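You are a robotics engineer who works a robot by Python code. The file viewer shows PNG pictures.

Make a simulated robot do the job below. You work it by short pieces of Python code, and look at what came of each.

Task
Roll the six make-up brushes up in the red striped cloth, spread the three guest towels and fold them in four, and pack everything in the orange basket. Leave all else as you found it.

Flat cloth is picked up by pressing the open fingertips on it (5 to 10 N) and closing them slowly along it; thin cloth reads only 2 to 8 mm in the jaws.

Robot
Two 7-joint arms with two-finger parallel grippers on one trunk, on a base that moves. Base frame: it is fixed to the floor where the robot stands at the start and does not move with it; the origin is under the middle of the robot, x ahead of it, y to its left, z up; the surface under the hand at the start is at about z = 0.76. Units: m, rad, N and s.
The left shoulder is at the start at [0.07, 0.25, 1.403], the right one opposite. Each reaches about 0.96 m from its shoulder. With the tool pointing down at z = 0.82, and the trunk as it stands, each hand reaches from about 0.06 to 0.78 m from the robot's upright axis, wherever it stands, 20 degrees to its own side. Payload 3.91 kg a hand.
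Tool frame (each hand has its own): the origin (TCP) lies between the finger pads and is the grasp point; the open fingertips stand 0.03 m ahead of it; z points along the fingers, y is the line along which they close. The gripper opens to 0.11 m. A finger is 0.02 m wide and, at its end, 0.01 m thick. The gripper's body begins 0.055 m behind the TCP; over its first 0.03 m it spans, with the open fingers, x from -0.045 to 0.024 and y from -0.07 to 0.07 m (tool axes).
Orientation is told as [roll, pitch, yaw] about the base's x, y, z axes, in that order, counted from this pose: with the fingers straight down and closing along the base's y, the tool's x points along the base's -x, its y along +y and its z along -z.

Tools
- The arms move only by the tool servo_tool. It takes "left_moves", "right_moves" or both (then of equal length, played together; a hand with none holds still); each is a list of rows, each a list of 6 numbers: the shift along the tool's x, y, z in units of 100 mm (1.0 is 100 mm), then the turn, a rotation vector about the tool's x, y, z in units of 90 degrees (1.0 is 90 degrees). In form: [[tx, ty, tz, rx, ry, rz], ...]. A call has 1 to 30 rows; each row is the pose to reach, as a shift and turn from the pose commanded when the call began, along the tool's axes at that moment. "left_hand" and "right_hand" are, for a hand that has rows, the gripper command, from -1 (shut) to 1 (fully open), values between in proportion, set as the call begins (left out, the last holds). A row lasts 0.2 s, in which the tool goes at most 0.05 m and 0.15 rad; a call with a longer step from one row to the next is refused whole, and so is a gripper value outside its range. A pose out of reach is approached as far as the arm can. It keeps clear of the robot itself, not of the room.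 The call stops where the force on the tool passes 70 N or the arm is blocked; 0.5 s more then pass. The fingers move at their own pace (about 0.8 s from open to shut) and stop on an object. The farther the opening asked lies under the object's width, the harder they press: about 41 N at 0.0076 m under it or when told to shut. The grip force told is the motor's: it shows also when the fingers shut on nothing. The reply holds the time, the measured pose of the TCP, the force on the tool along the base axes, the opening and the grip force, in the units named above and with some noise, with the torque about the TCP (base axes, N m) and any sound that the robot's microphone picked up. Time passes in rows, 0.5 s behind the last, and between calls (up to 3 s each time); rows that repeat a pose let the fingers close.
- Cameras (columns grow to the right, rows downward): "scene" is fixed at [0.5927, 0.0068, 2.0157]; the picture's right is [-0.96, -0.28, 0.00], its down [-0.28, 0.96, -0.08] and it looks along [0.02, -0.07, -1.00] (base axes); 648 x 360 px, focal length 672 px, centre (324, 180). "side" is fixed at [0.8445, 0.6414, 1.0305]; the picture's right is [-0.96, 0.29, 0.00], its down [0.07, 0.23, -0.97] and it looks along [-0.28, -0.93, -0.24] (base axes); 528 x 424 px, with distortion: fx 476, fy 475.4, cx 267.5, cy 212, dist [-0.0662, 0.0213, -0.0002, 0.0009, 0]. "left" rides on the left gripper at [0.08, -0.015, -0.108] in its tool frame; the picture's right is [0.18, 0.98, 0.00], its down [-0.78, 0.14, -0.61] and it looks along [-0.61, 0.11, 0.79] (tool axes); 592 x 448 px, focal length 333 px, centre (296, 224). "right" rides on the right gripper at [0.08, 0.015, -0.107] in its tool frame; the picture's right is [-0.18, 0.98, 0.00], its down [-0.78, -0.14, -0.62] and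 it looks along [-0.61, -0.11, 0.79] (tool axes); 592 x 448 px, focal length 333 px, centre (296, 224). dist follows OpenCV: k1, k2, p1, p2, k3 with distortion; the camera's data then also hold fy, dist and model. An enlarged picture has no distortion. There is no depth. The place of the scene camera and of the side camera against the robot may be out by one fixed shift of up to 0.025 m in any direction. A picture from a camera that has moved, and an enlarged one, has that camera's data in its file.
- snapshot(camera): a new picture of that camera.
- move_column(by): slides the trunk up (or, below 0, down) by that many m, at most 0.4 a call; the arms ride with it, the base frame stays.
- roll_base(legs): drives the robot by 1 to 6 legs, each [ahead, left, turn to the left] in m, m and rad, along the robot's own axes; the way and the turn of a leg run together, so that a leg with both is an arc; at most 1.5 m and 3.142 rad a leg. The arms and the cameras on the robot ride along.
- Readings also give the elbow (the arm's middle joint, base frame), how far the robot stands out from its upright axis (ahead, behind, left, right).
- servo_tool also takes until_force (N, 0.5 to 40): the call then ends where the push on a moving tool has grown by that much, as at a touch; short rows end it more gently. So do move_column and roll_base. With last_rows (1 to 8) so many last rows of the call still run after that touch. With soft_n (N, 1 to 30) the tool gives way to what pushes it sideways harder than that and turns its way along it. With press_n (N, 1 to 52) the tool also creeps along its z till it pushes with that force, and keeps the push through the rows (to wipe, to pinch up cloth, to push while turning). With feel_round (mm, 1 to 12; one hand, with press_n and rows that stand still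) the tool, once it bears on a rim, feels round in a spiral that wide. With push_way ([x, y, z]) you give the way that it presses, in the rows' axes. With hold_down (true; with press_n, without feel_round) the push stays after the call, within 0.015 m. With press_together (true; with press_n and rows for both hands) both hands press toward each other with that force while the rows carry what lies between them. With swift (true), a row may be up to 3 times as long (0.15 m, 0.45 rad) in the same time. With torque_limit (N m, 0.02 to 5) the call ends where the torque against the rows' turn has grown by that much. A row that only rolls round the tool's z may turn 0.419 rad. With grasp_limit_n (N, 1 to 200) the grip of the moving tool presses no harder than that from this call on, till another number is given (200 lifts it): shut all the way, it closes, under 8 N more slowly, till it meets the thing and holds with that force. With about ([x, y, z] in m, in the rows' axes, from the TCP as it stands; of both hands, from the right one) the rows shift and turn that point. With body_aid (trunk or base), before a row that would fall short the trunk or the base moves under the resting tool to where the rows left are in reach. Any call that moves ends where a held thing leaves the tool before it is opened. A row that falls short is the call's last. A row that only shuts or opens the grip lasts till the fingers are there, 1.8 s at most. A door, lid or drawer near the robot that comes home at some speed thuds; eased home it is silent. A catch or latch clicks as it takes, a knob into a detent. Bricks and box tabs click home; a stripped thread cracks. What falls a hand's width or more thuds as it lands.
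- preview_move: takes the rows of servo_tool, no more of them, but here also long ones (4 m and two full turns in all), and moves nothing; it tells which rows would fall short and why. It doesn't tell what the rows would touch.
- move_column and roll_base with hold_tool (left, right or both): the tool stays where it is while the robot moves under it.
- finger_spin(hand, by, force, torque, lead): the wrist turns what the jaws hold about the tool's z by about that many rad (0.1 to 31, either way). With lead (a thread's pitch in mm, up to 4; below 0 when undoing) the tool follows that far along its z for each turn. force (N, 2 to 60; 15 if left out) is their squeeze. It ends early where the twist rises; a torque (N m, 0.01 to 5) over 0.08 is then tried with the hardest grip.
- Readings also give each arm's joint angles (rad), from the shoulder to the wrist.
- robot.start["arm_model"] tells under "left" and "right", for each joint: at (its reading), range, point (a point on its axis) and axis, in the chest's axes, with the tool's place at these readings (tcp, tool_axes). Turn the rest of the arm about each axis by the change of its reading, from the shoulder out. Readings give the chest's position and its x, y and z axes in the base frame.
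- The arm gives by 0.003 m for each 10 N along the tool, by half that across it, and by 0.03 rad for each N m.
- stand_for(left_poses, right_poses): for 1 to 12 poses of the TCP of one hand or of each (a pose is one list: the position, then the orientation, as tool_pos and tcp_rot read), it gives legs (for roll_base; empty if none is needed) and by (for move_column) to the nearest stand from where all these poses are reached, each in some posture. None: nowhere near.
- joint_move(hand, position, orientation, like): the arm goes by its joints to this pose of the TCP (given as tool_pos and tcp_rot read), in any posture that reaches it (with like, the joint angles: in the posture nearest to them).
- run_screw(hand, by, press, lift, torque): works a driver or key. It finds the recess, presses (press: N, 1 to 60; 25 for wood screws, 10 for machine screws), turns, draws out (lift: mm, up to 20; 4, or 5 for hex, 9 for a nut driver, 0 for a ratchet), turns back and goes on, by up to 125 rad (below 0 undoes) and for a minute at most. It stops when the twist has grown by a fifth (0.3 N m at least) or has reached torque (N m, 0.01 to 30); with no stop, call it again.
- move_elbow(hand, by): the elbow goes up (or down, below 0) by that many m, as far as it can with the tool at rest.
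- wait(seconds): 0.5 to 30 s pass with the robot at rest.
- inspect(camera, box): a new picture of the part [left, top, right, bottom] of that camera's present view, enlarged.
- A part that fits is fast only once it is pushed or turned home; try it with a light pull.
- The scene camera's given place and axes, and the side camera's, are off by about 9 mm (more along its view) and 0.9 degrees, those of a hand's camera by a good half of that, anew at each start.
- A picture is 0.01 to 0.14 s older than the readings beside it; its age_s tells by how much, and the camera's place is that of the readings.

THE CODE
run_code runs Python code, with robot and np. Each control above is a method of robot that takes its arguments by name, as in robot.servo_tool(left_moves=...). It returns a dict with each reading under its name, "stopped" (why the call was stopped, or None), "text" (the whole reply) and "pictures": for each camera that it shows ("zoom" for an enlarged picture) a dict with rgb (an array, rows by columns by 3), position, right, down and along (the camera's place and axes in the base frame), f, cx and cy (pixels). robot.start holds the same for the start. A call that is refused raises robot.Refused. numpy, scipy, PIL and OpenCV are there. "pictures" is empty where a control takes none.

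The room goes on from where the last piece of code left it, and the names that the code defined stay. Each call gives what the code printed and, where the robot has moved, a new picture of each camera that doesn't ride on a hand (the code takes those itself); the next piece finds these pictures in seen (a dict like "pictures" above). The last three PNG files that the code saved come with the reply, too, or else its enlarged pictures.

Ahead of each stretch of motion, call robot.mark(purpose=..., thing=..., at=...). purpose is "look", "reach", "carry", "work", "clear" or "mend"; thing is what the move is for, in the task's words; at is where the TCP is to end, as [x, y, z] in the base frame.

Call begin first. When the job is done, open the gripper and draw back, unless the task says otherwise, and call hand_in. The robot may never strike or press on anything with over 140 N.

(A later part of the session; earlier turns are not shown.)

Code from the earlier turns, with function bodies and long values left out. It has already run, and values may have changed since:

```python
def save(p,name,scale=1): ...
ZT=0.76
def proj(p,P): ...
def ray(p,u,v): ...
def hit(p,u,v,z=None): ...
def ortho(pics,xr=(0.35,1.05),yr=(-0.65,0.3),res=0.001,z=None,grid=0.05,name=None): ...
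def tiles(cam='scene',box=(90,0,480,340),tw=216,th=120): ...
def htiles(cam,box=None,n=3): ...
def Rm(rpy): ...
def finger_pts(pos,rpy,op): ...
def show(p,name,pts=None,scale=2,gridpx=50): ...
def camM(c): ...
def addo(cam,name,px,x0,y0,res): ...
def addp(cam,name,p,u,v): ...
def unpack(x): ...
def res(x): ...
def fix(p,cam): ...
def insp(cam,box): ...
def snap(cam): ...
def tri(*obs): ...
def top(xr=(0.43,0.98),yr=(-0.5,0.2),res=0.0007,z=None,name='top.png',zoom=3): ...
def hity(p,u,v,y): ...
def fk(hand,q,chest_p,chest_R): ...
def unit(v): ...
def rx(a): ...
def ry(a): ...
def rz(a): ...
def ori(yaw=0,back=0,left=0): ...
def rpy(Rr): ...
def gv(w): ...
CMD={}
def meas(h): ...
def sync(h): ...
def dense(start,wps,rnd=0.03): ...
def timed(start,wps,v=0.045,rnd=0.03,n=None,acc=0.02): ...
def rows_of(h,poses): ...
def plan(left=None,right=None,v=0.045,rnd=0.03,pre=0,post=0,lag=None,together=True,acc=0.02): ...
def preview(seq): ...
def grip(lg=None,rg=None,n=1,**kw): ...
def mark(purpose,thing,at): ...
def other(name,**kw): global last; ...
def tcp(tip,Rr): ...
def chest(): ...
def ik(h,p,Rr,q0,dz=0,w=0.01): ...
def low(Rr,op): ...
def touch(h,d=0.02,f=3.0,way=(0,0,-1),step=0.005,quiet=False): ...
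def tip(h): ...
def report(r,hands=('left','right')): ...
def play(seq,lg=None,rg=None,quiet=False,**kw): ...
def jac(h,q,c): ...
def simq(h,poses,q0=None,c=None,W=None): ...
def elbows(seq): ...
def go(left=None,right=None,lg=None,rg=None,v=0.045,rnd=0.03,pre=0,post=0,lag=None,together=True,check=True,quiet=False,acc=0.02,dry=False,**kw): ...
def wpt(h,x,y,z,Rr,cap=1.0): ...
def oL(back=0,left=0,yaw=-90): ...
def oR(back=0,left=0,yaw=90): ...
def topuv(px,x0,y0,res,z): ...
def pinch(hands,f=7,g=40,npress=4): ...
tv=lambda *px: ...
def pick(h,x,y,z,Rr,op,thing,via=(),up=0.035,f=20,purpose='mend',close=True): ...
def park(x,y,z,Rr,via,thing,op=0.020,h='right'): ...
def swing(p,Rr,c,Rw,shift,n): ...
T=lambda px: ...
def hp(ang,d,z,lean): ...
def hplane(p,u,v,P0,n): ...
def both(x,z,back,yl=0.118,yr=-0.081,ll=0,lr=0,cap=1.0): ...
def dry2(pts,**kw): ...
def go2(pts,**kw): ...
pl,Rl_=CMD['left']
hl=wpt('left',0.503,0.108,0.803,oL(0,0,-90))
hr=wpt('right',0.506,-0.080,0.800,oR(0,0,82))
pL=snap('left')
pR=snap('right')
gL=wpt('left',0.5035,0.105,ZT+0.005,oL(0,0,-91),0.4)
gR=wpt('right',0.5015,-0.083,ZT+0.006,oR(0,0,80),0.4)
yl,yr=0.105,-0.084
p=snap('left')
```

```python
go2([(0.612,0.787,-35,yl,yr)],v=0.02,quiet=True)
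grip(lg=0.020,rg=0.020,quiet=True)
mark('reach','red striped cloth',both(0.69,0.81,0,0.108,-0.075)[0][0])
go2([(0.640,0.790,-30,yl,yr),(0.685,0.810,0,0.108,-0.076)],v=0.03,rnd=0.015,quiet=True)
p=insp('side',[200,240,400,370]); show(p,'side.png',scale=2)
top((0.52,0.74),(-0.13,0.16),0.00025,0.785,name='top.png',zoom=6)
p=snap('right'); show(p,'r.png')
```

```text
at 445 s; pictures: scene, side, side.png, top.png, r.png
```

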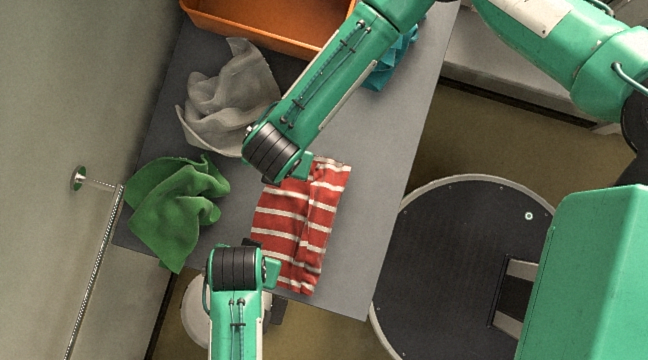

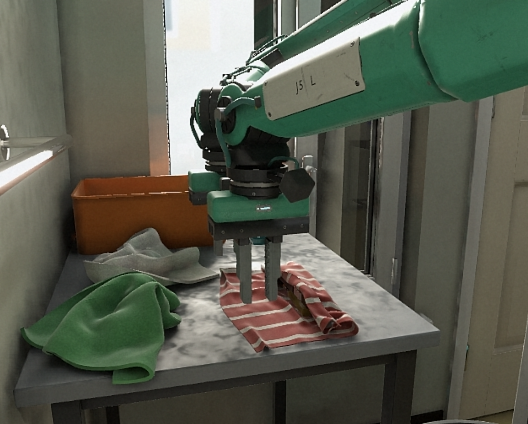

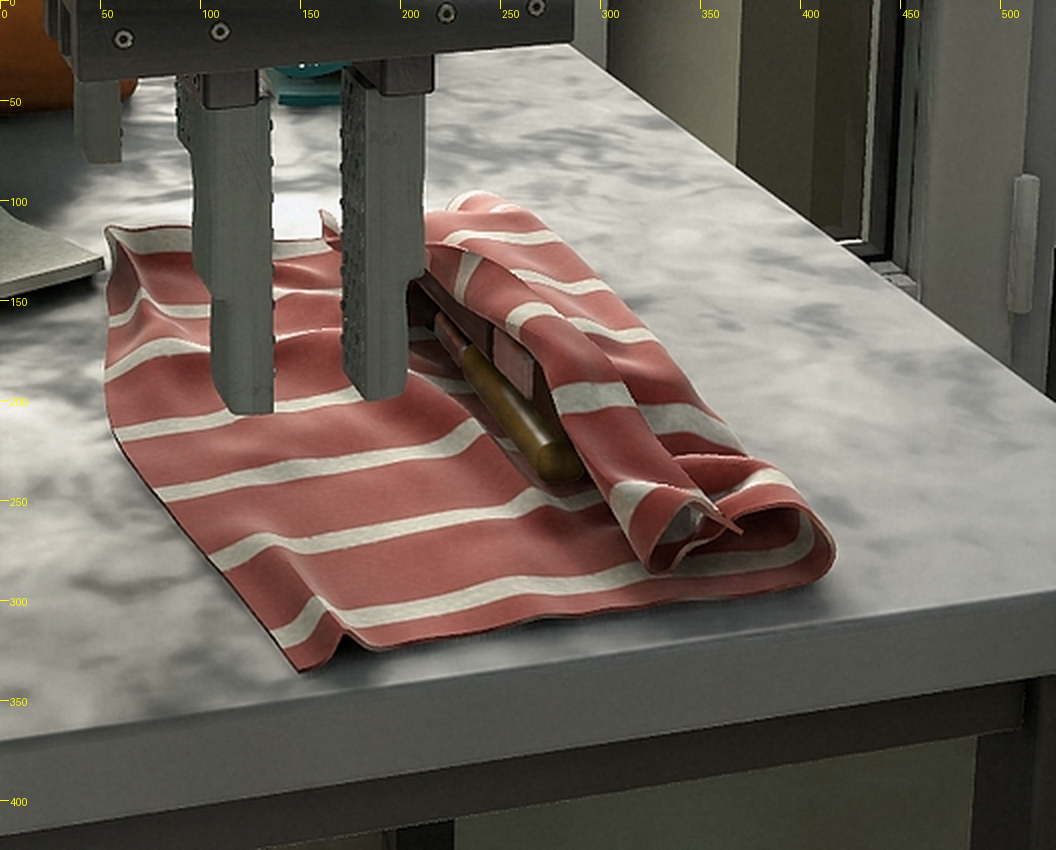

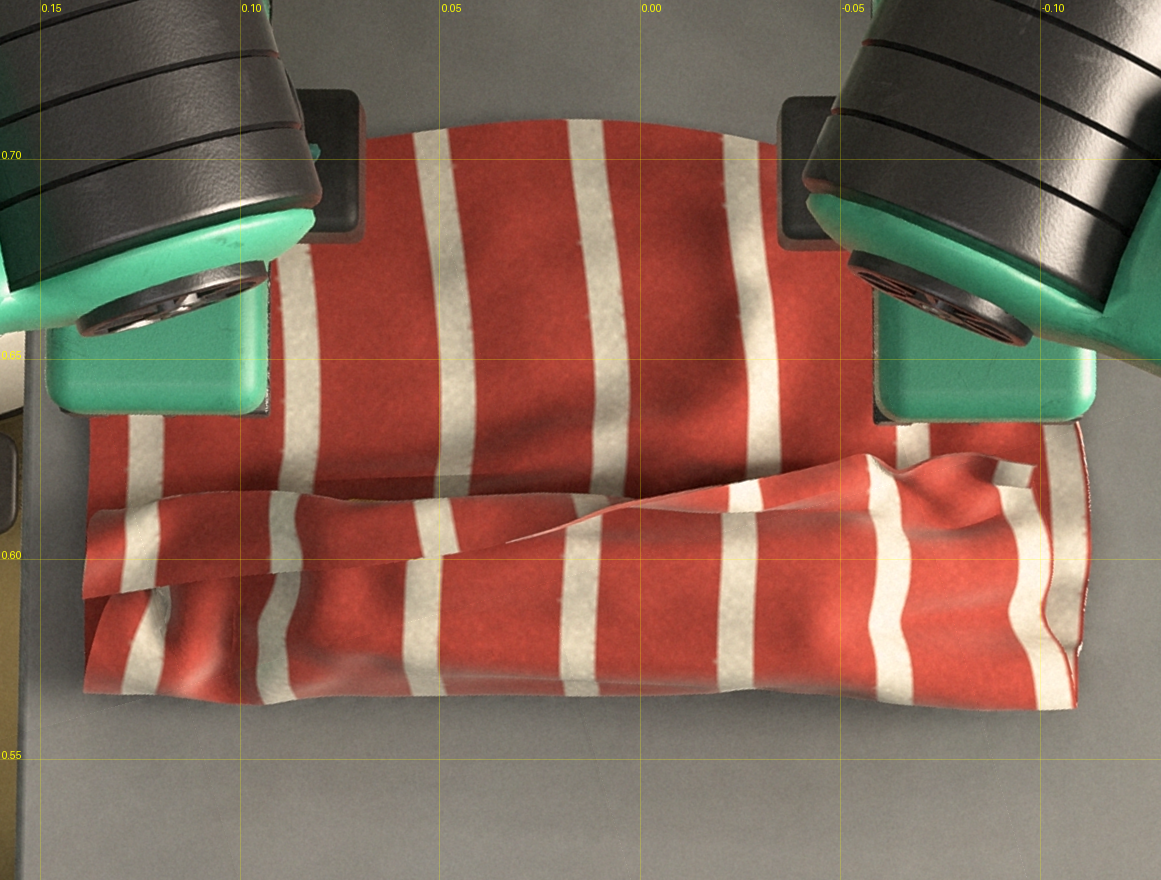

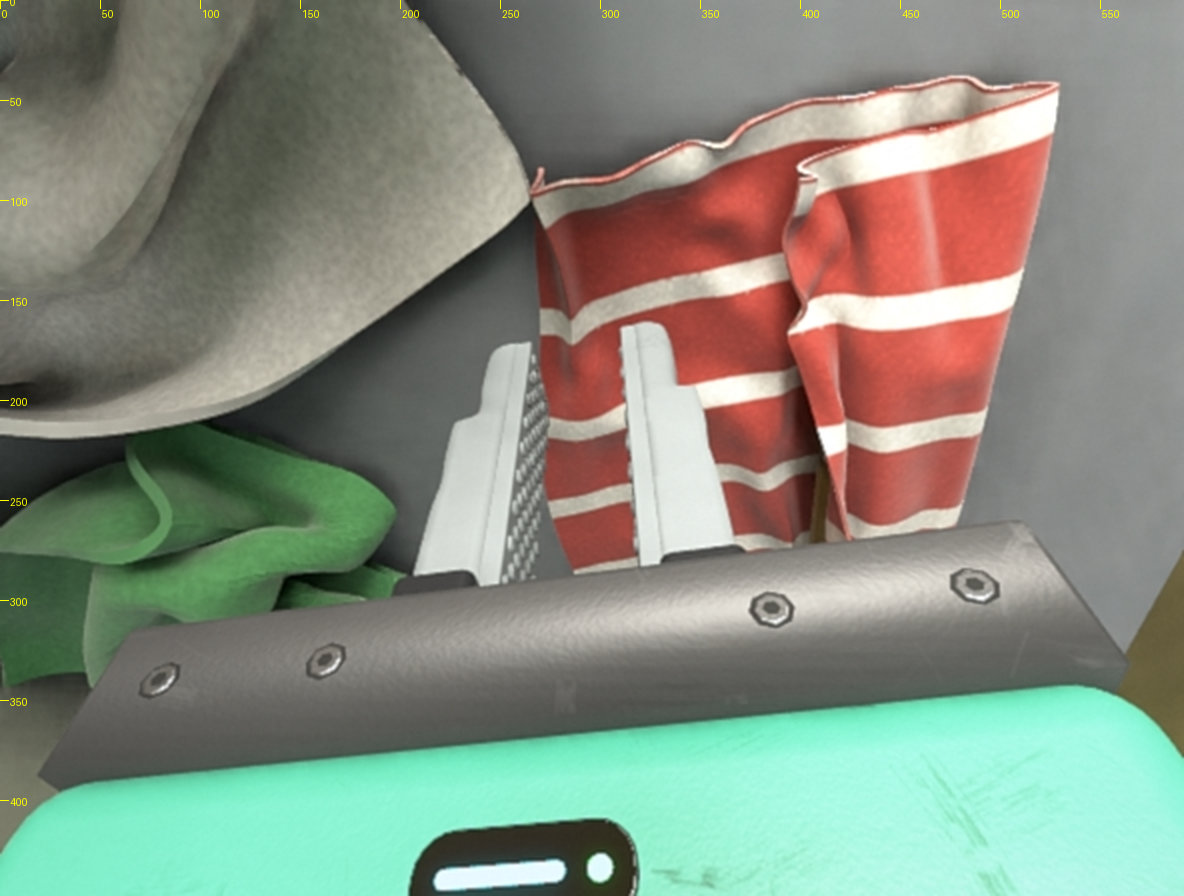

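```python
pL=snap('left'); pR=snap('right')
ortho([pL],(0.62,0.74),(0.02,0.17),0.0002,z=0.765,grid=0.01,name='ol.png')
ortho([pR],(0.62,0.74),(-0.14,0.01),0.0002,z=0.765,grid=0.01,name='or.png')
p=insp('left',[120,20,420,250]); show(p,'l.png')
```

```text
at 445 s; pictures: ol.png, or.png, l.png
```

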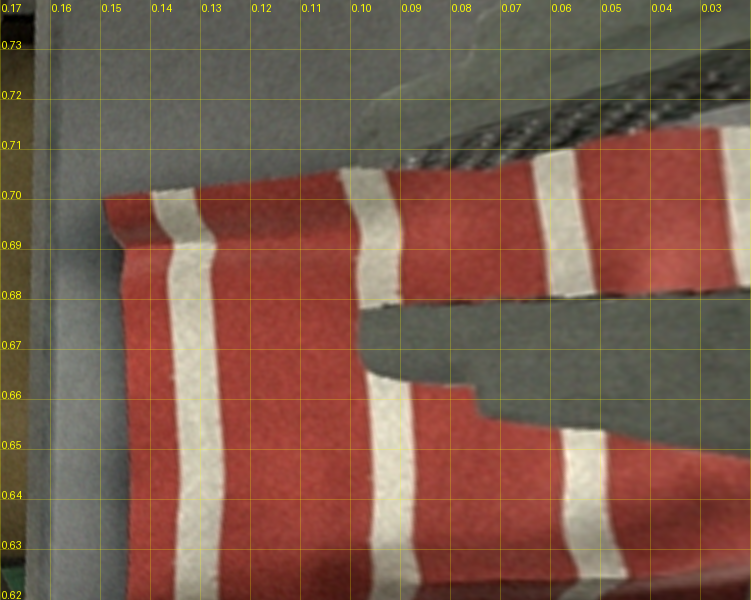

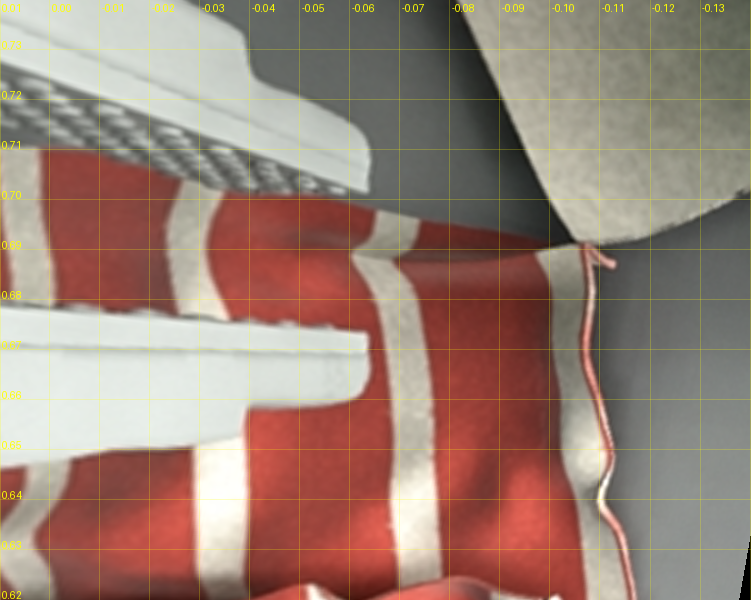

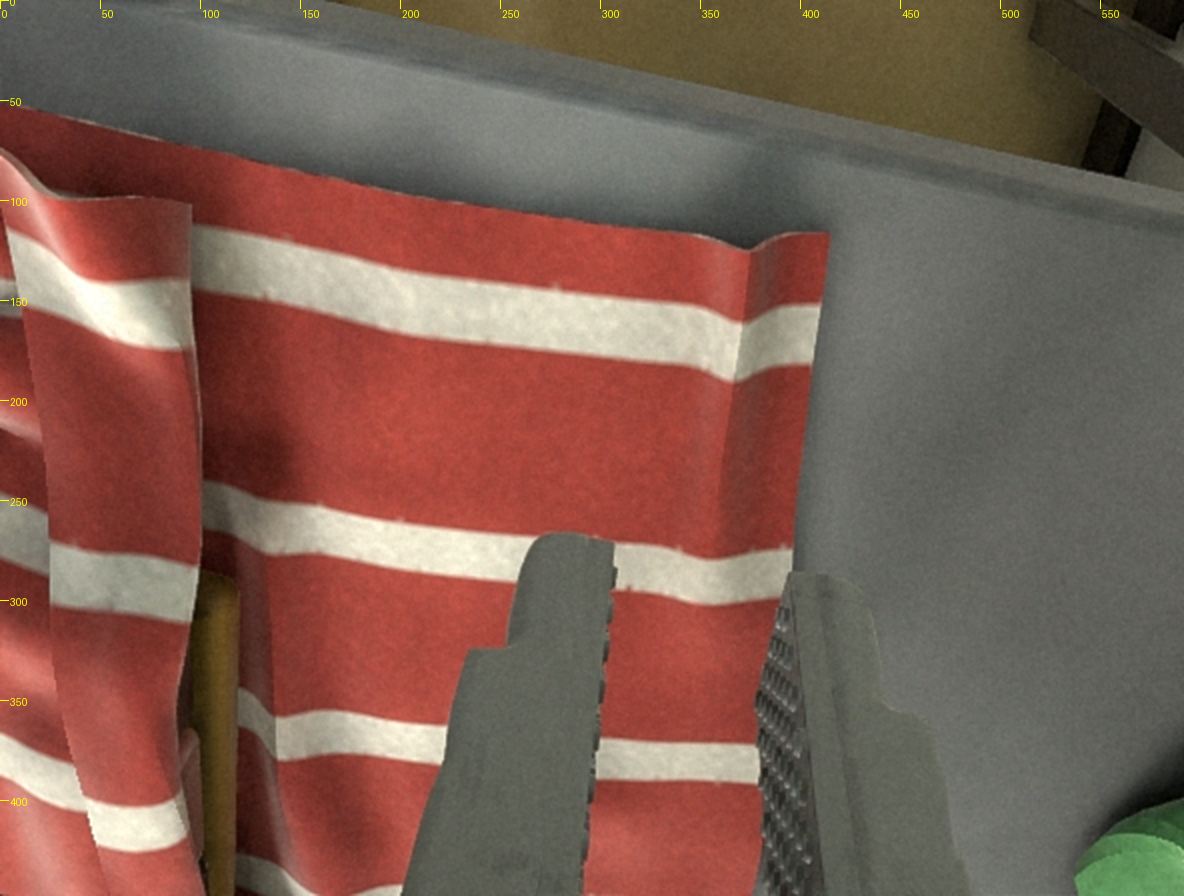

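```python
ps=insp('side',[270,255,370,330]); show(ps,'side.png',scale=2)
pL=insp('left',[100,60,260,260]); show(pL,'l.png')
top((0.55,0.65),(-0.12,0.15),0.00022,0.795,name='top.png',zoom=6)
```

```text
at 445 s; pictures: side.png, l.png, top.png
```

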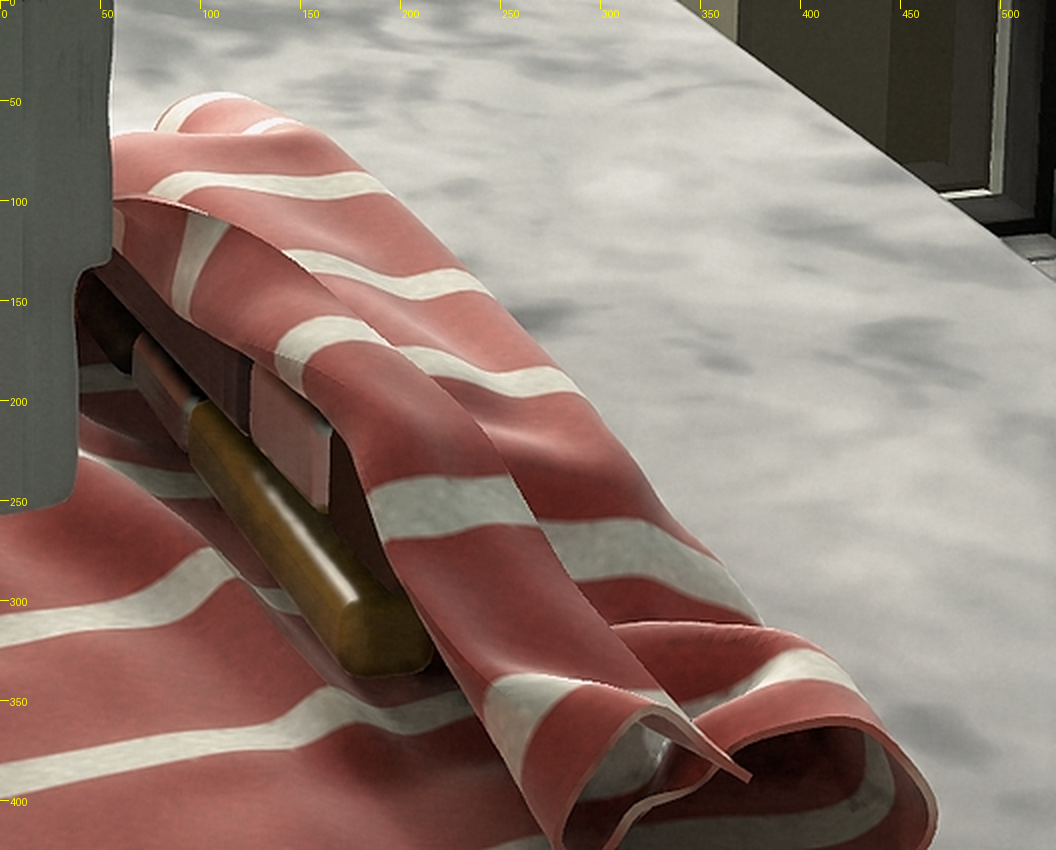

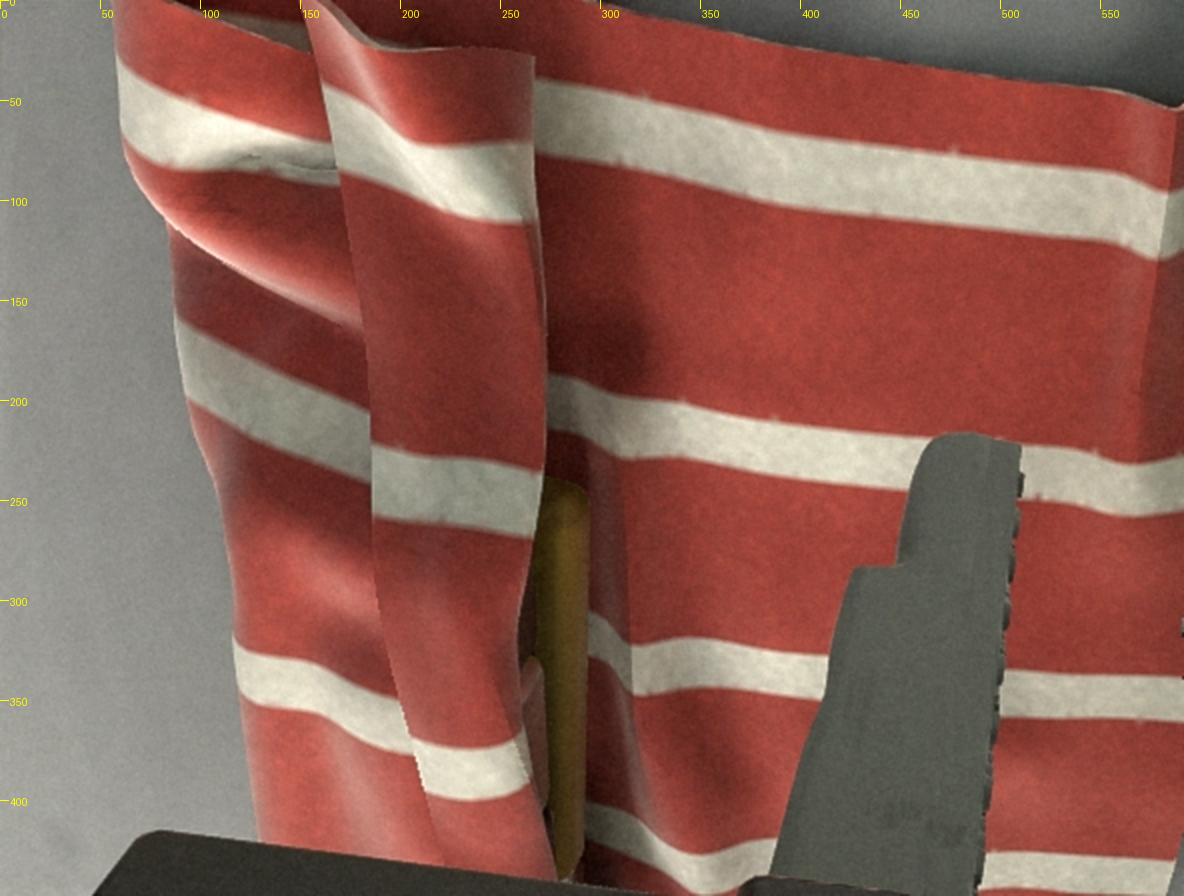

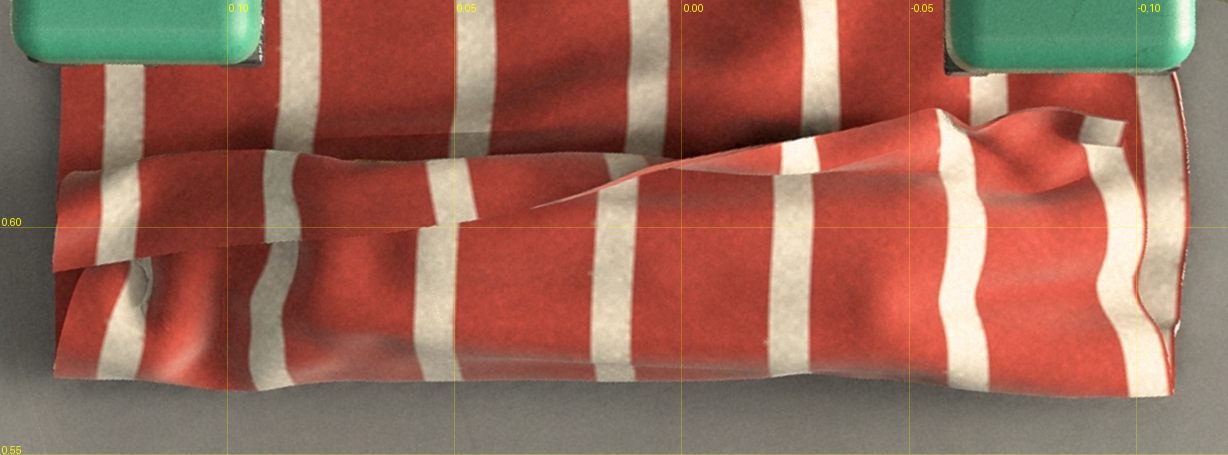

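```python
T=lambda px:topuv(px,0.65,0.15,0.00022,0.795)
print('edge s3 left',tri(T((437,225)),(ps,195,174)), tri(T((437,225)),(pL,212,398)))
print('edge s2 right',tri(T((298,240)),(ps,254,238)))
print('edge s4',tri(T((595,188)),(ps,114,114)))
print('fold s3',tri(T((428,160)),(ps,151,196)))
print('sheet s3 near',tri(T((416,360)),(ps,282,196)))
print('sheet s4 near',tri(T((592,360)),(ps,235,146)))
```

```text
edge s3 left (array([0.6008, 0.0537, 0.7964]), np.float64(0.0004)) (array([0.6034, 0.0522, 0.8005]), np.float64(0.0034))
edge s2 right (array([0.5973, 0.0847, 0.7908]), np.float64(0.0001))
edge s4 (array([0.6098, 0.0186, 0.8014]), np.float64(0.0015))
fold s3 (array([0.6146, 0.0561, 0.7928]), np.float64(0.0003))
sheet s3 near (array([0.5741, 0.0573, 0.7885]), np.float64(0.0037))
sheet s4 near (array([0.5731, 0.0189, 0.7882]), np.float64(0.0025))
at 445 s; pictures: none, as the robot has not moved
```

```python
RL=oL(0,14); RR=oR(0,-14)
L=lambda x,y,z,c=0.5:wpt('left',x,y,z,RL,c); Rw=lambda x,y,z,c=0.5:wpt('right',x,y,z,RR,c)
mark('work','red striped cloth',L(0.591,0.066,0.77)[0])
kw=dict(left=[L(0.60,0.06,0.822,1),L(0.574,0.040,0.815,1),L(0.574,0.040,0.7968)],right=[Rw(0.60,-0.05,0.822,1),Rw(0.574,-0.036,0.815,1),Rw(0.574,-0.036,0.7968)],rnd=0.012)
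go(dry=True,**kw)
go(quiet=True,**kw)
go(left=[L(0.594,0.066,0.7965,0.3)],right=[Rw(0.594,-0.036,0.7965,0.3)],lg=0.064,rg=0.064,v=0.02,post=1,quiet=True)
p=insp('side',[240,240,400,360]); show(p,'side.png',scale=2)
p=snap('left'); show(p,'l.png')
p=snap('right'); show(p,'r.png')
```

```text
6 every row is in reach {'left': {'ymin': np.float64(0.45), 'ymax': np.float64(0.47), 'zmin': np.float64(1.074), 'end': array([0.52, 0.46, 1.07]), 'q': array([ 0.9 ,  0.46, -1.61,  1.85,  0.92, -1.19, -0.12]), 'margin': array([1.92, 0.84, 0.95, 0.64, 1.78, 0.67, 2.7 ])}, 'right': {'ymin': np.float64(-0.443), 'ymax': np.float64(-0.405), 'zmin': np.float64(1.073), 'end': array([ 0.46, -0.44,  1.07]), 'q': array([ 0.77,  0.68, -1.46,  1.96,  0.92, -1.2 , -0.3 ]), 'margin': array([1.92, 0.99, 1.11, 0.53, 1.84, 0.62, 2.58])}}
at 449 s; pictures: scene, side, side.png, l.png, r.png
```

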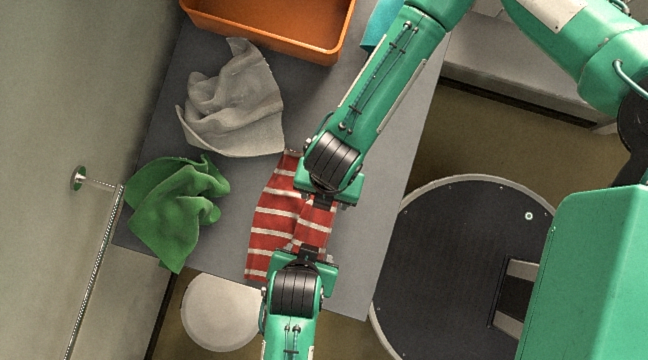

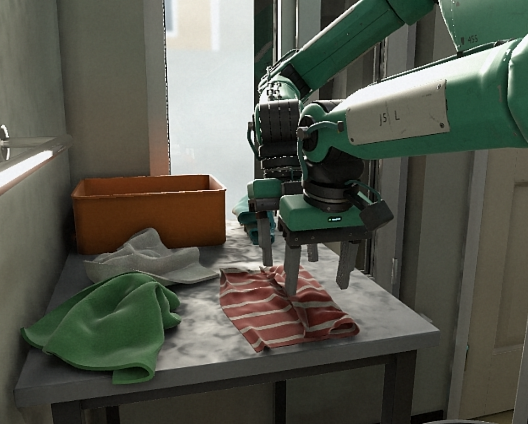

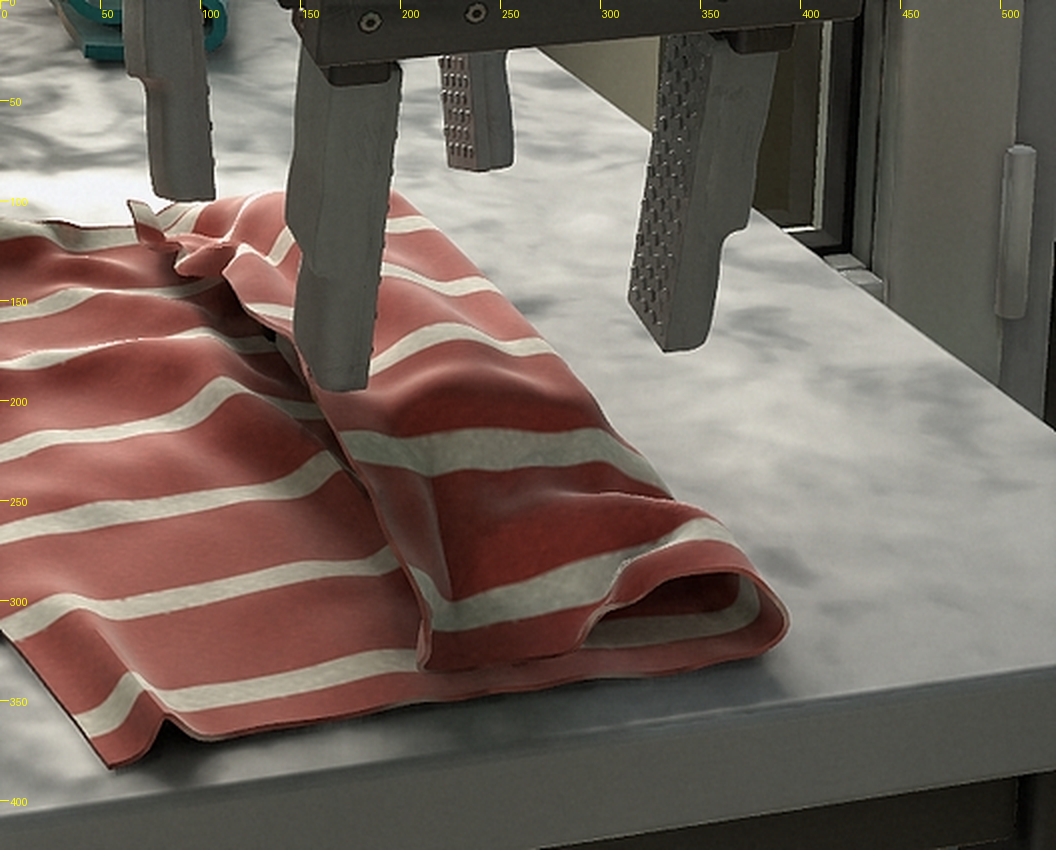

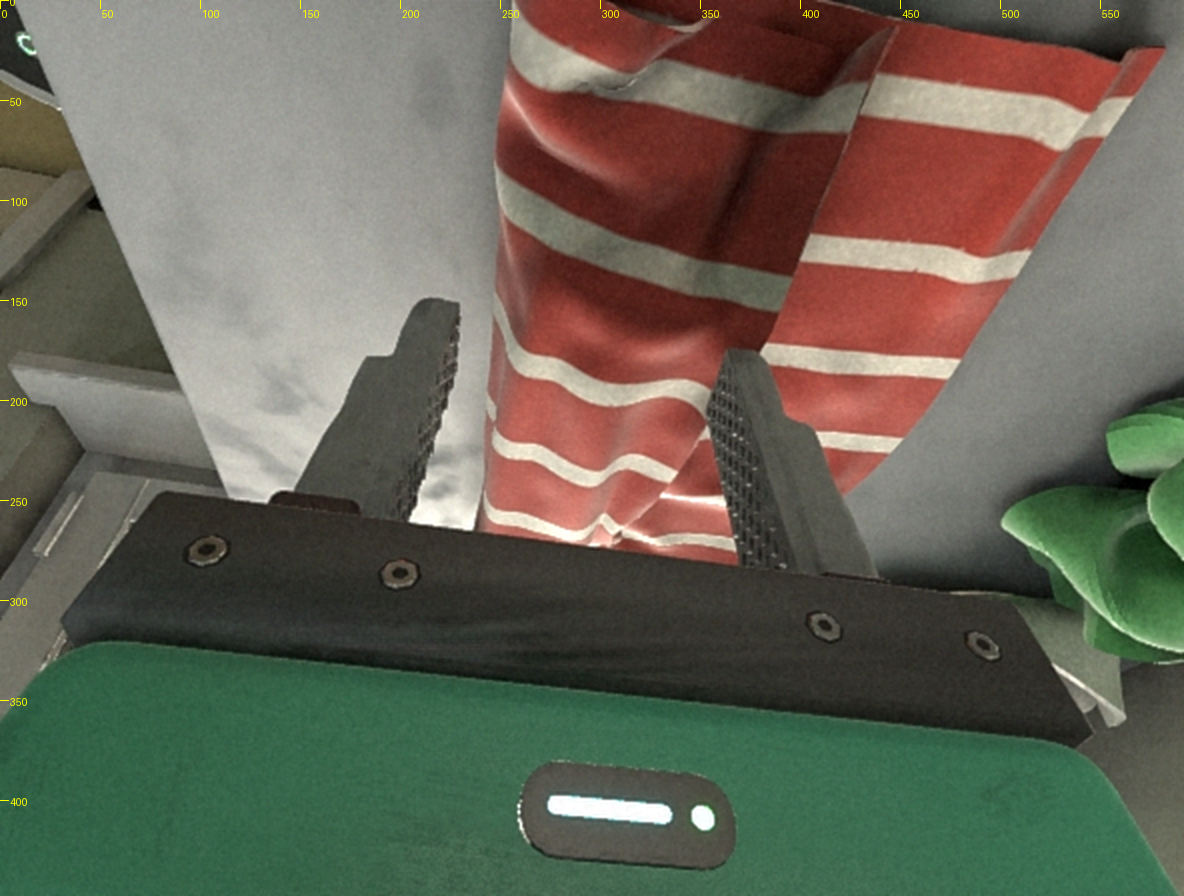

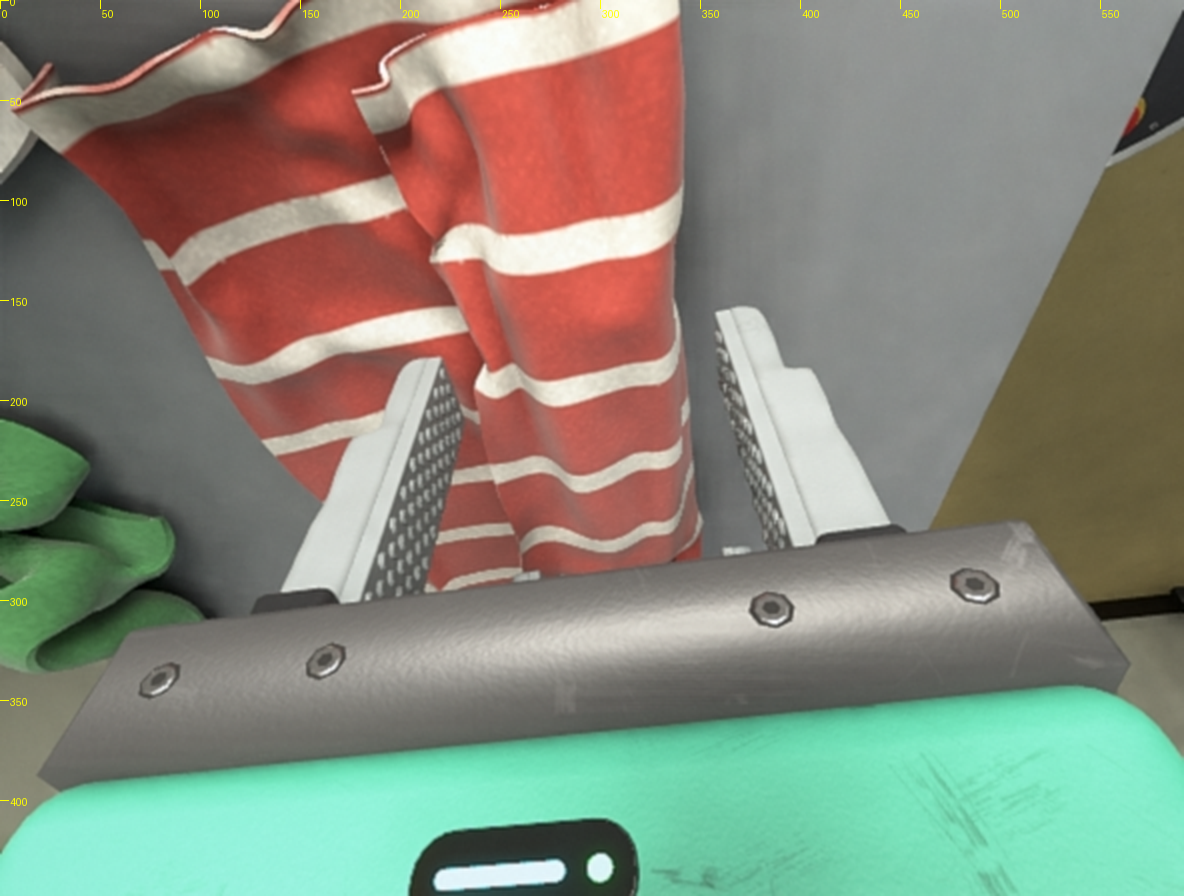

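```python
go(right=[Rw(0.590,-0.036,0.806),Rw(0.572,-0.036,0.806),Rw(0.570,-0.036,0.7962),Rw(0.5845,-0.036,0.7962,0.3),Rw(0.585,-0.036,0.776,0.3)],
   left=[L(0.587,0.064,0.7955,0.3),L(0.587,0.064,0.776,0.3)],rnd=0.003,v=0.02,until_force=None) if False else None
go(right=[Rw(0.590,-0.036,0.806),Rw(0.572,-0.036,0.806),Rw(0.570,-0.036,0.7962),Rw(0.5845,-0.036,0.7962,0.3),Rw(0.585,-0.036,0.776,0.3)],
   left=[L(0.587,0.064,0.7955,0.3),L(0.587,0.064,0.776,0.3)],rnd=0.003,v=0.02)
p=insp('side',[240,240,400,360]); show(p,'side.png',scale=2)
p=snap('left'); show(p,'l.png')
p=snap('right'); show(p,'r.png')
```

```text
err l [-0.2 -0.3  0.8] [-0.09  0.11  0.08]
  err r [-0.3 -0.6 -0.4] [0.09 0.39 0.17]
t 450.3 stopped: None
 l p [0.5888, 0.075, 0.8064] rpy [-0.1, -14.1, -89.9] F [-0.2, -0.4, 0.7] op 0.0636 g 0 elb [0.51, 0.47, 1.08] q [0.9, 0.5, -1.63, 1.82, 0.94, -1.13, -0.17]
 r p [0.5837, -0.0449, 0.8047] rpy [0.4, -14.1, 90.1] F [-0.7, -0.4, 0.5] op 0.0636 g 0 elb [0.46, -0.43, 1.07] q [0.76, 0.66, -1.47, 1.9, 0.92, -1.17, -0.34]
at 450 s; pictures: scene, side, side.png, l.png, r.png
```

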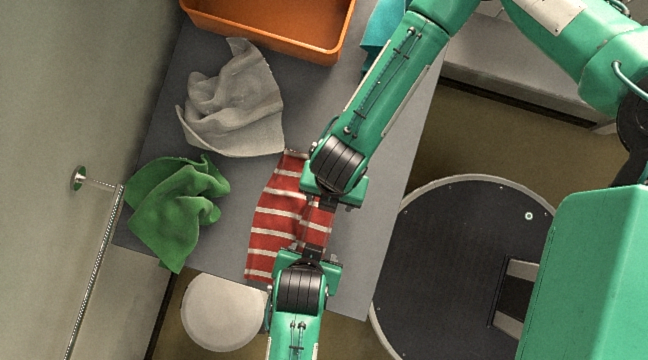

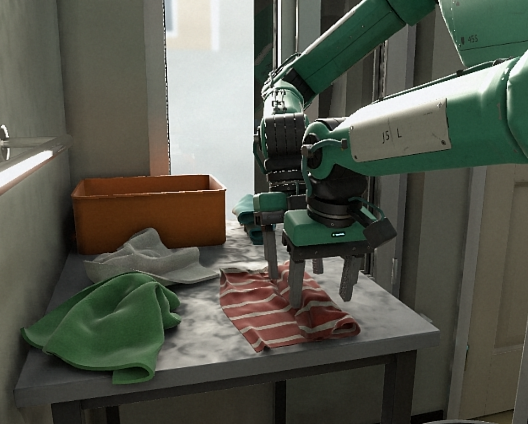

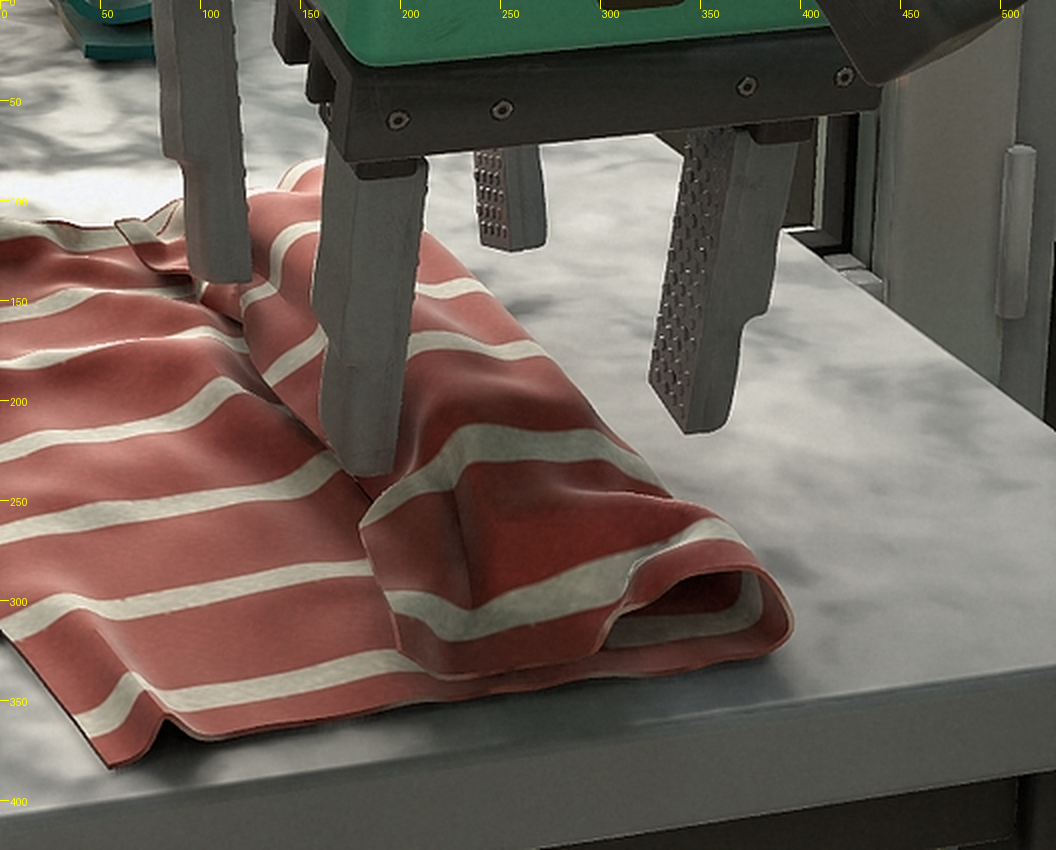

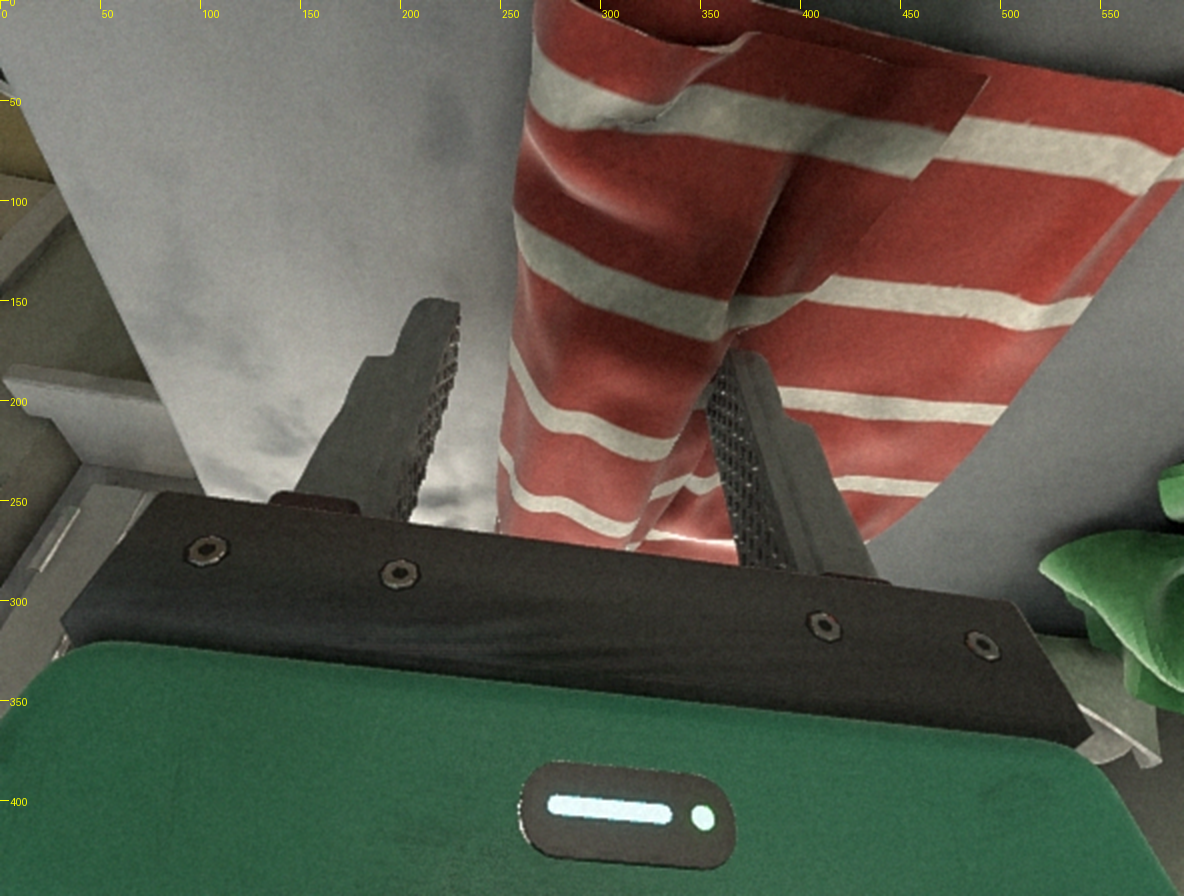

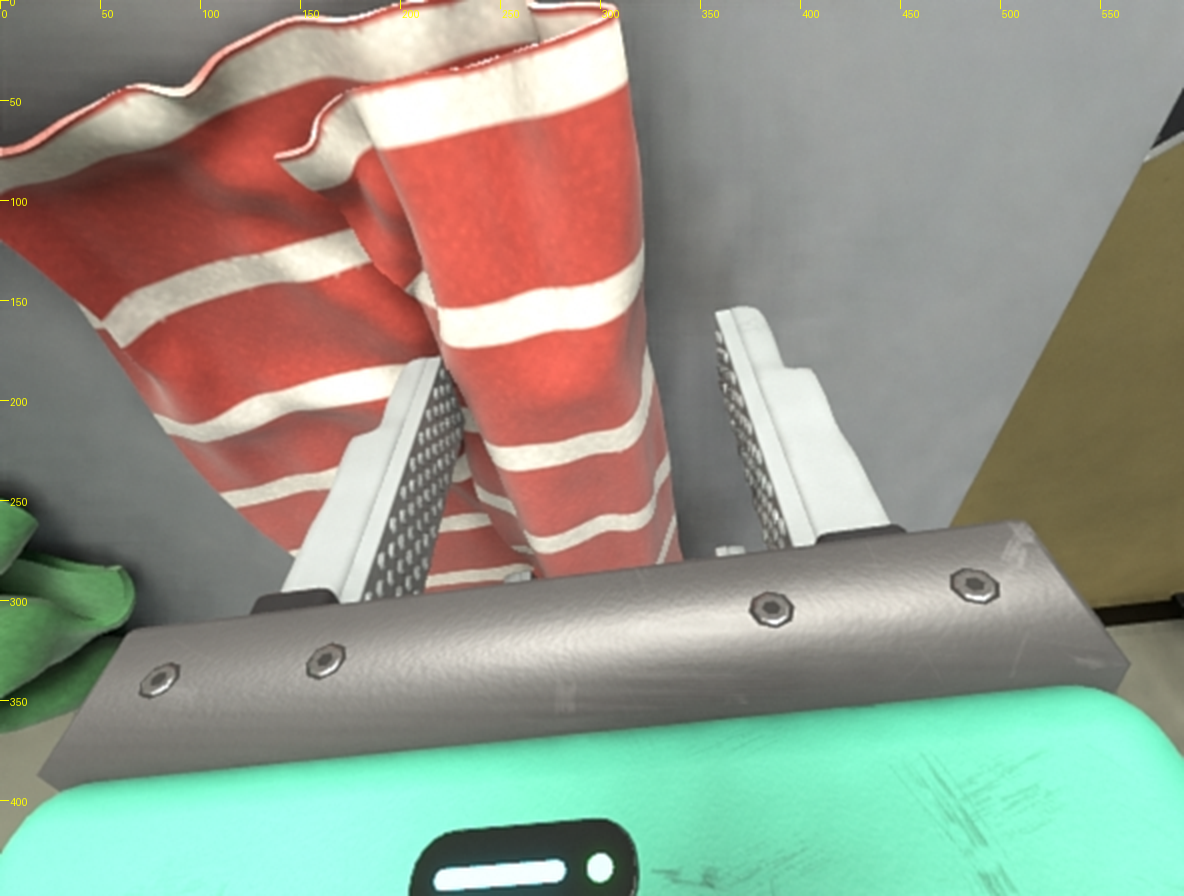

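```python
go(left=[L(0.5865,0.064,0.7685,0.3)],right=[Rw(0.585,-0.036,0.7685,0.3)],v=0.02,quiet=True)
go(left=[L(0.589,0.064,0.7685,0.3)],right=[Rw(0.588,-0.036,0.7685,0.3)],lg=0.044,rg=0.043,post=2,grasp_limit_n=12)
p=insp('side',[240,240,400,360]); show(p,'side.png',scale=2)
p=snap('left'); show(p,'l.png')
p=snap('right'); show(p,'r.png')
```

```text
err l [-0.2  0.1  0.1] [0.13 0.   0.1 ]
  err r [ 0.3  0.7 -0.7] [0.32 0.17 0.11]
t 452.2 stopped: None
 l p [0.5908, 0.0754, 0.7982] rpy [0.0, -13.9, -89.9] F [0.1, -0.3, 0.6] op 0.0487 g 0 elb [0.51, 0.47, 1.07] q [0.89, 0.5, -1.63, 1.8, 0.93, -1.12, -0.18]
 r p [0.5873, -0.0436, 0.7969] rpy [0.2, -14.3, 90.1] F [-0.6, -0.4, 0.5] op 0.0484 g 0 elb [0.46, -0.43, 1.06] q [0.75, 0.66, -1.47, 1.87, 0.92, -1.15, -0.35]
 extra {'left_mean force': [-0.14, -0.35, 0.54], 'right_mean force': [-0.6, -0.44, 0.6]}
at 454 s; pictures: scene, side, side.png, l.png, r.png
```

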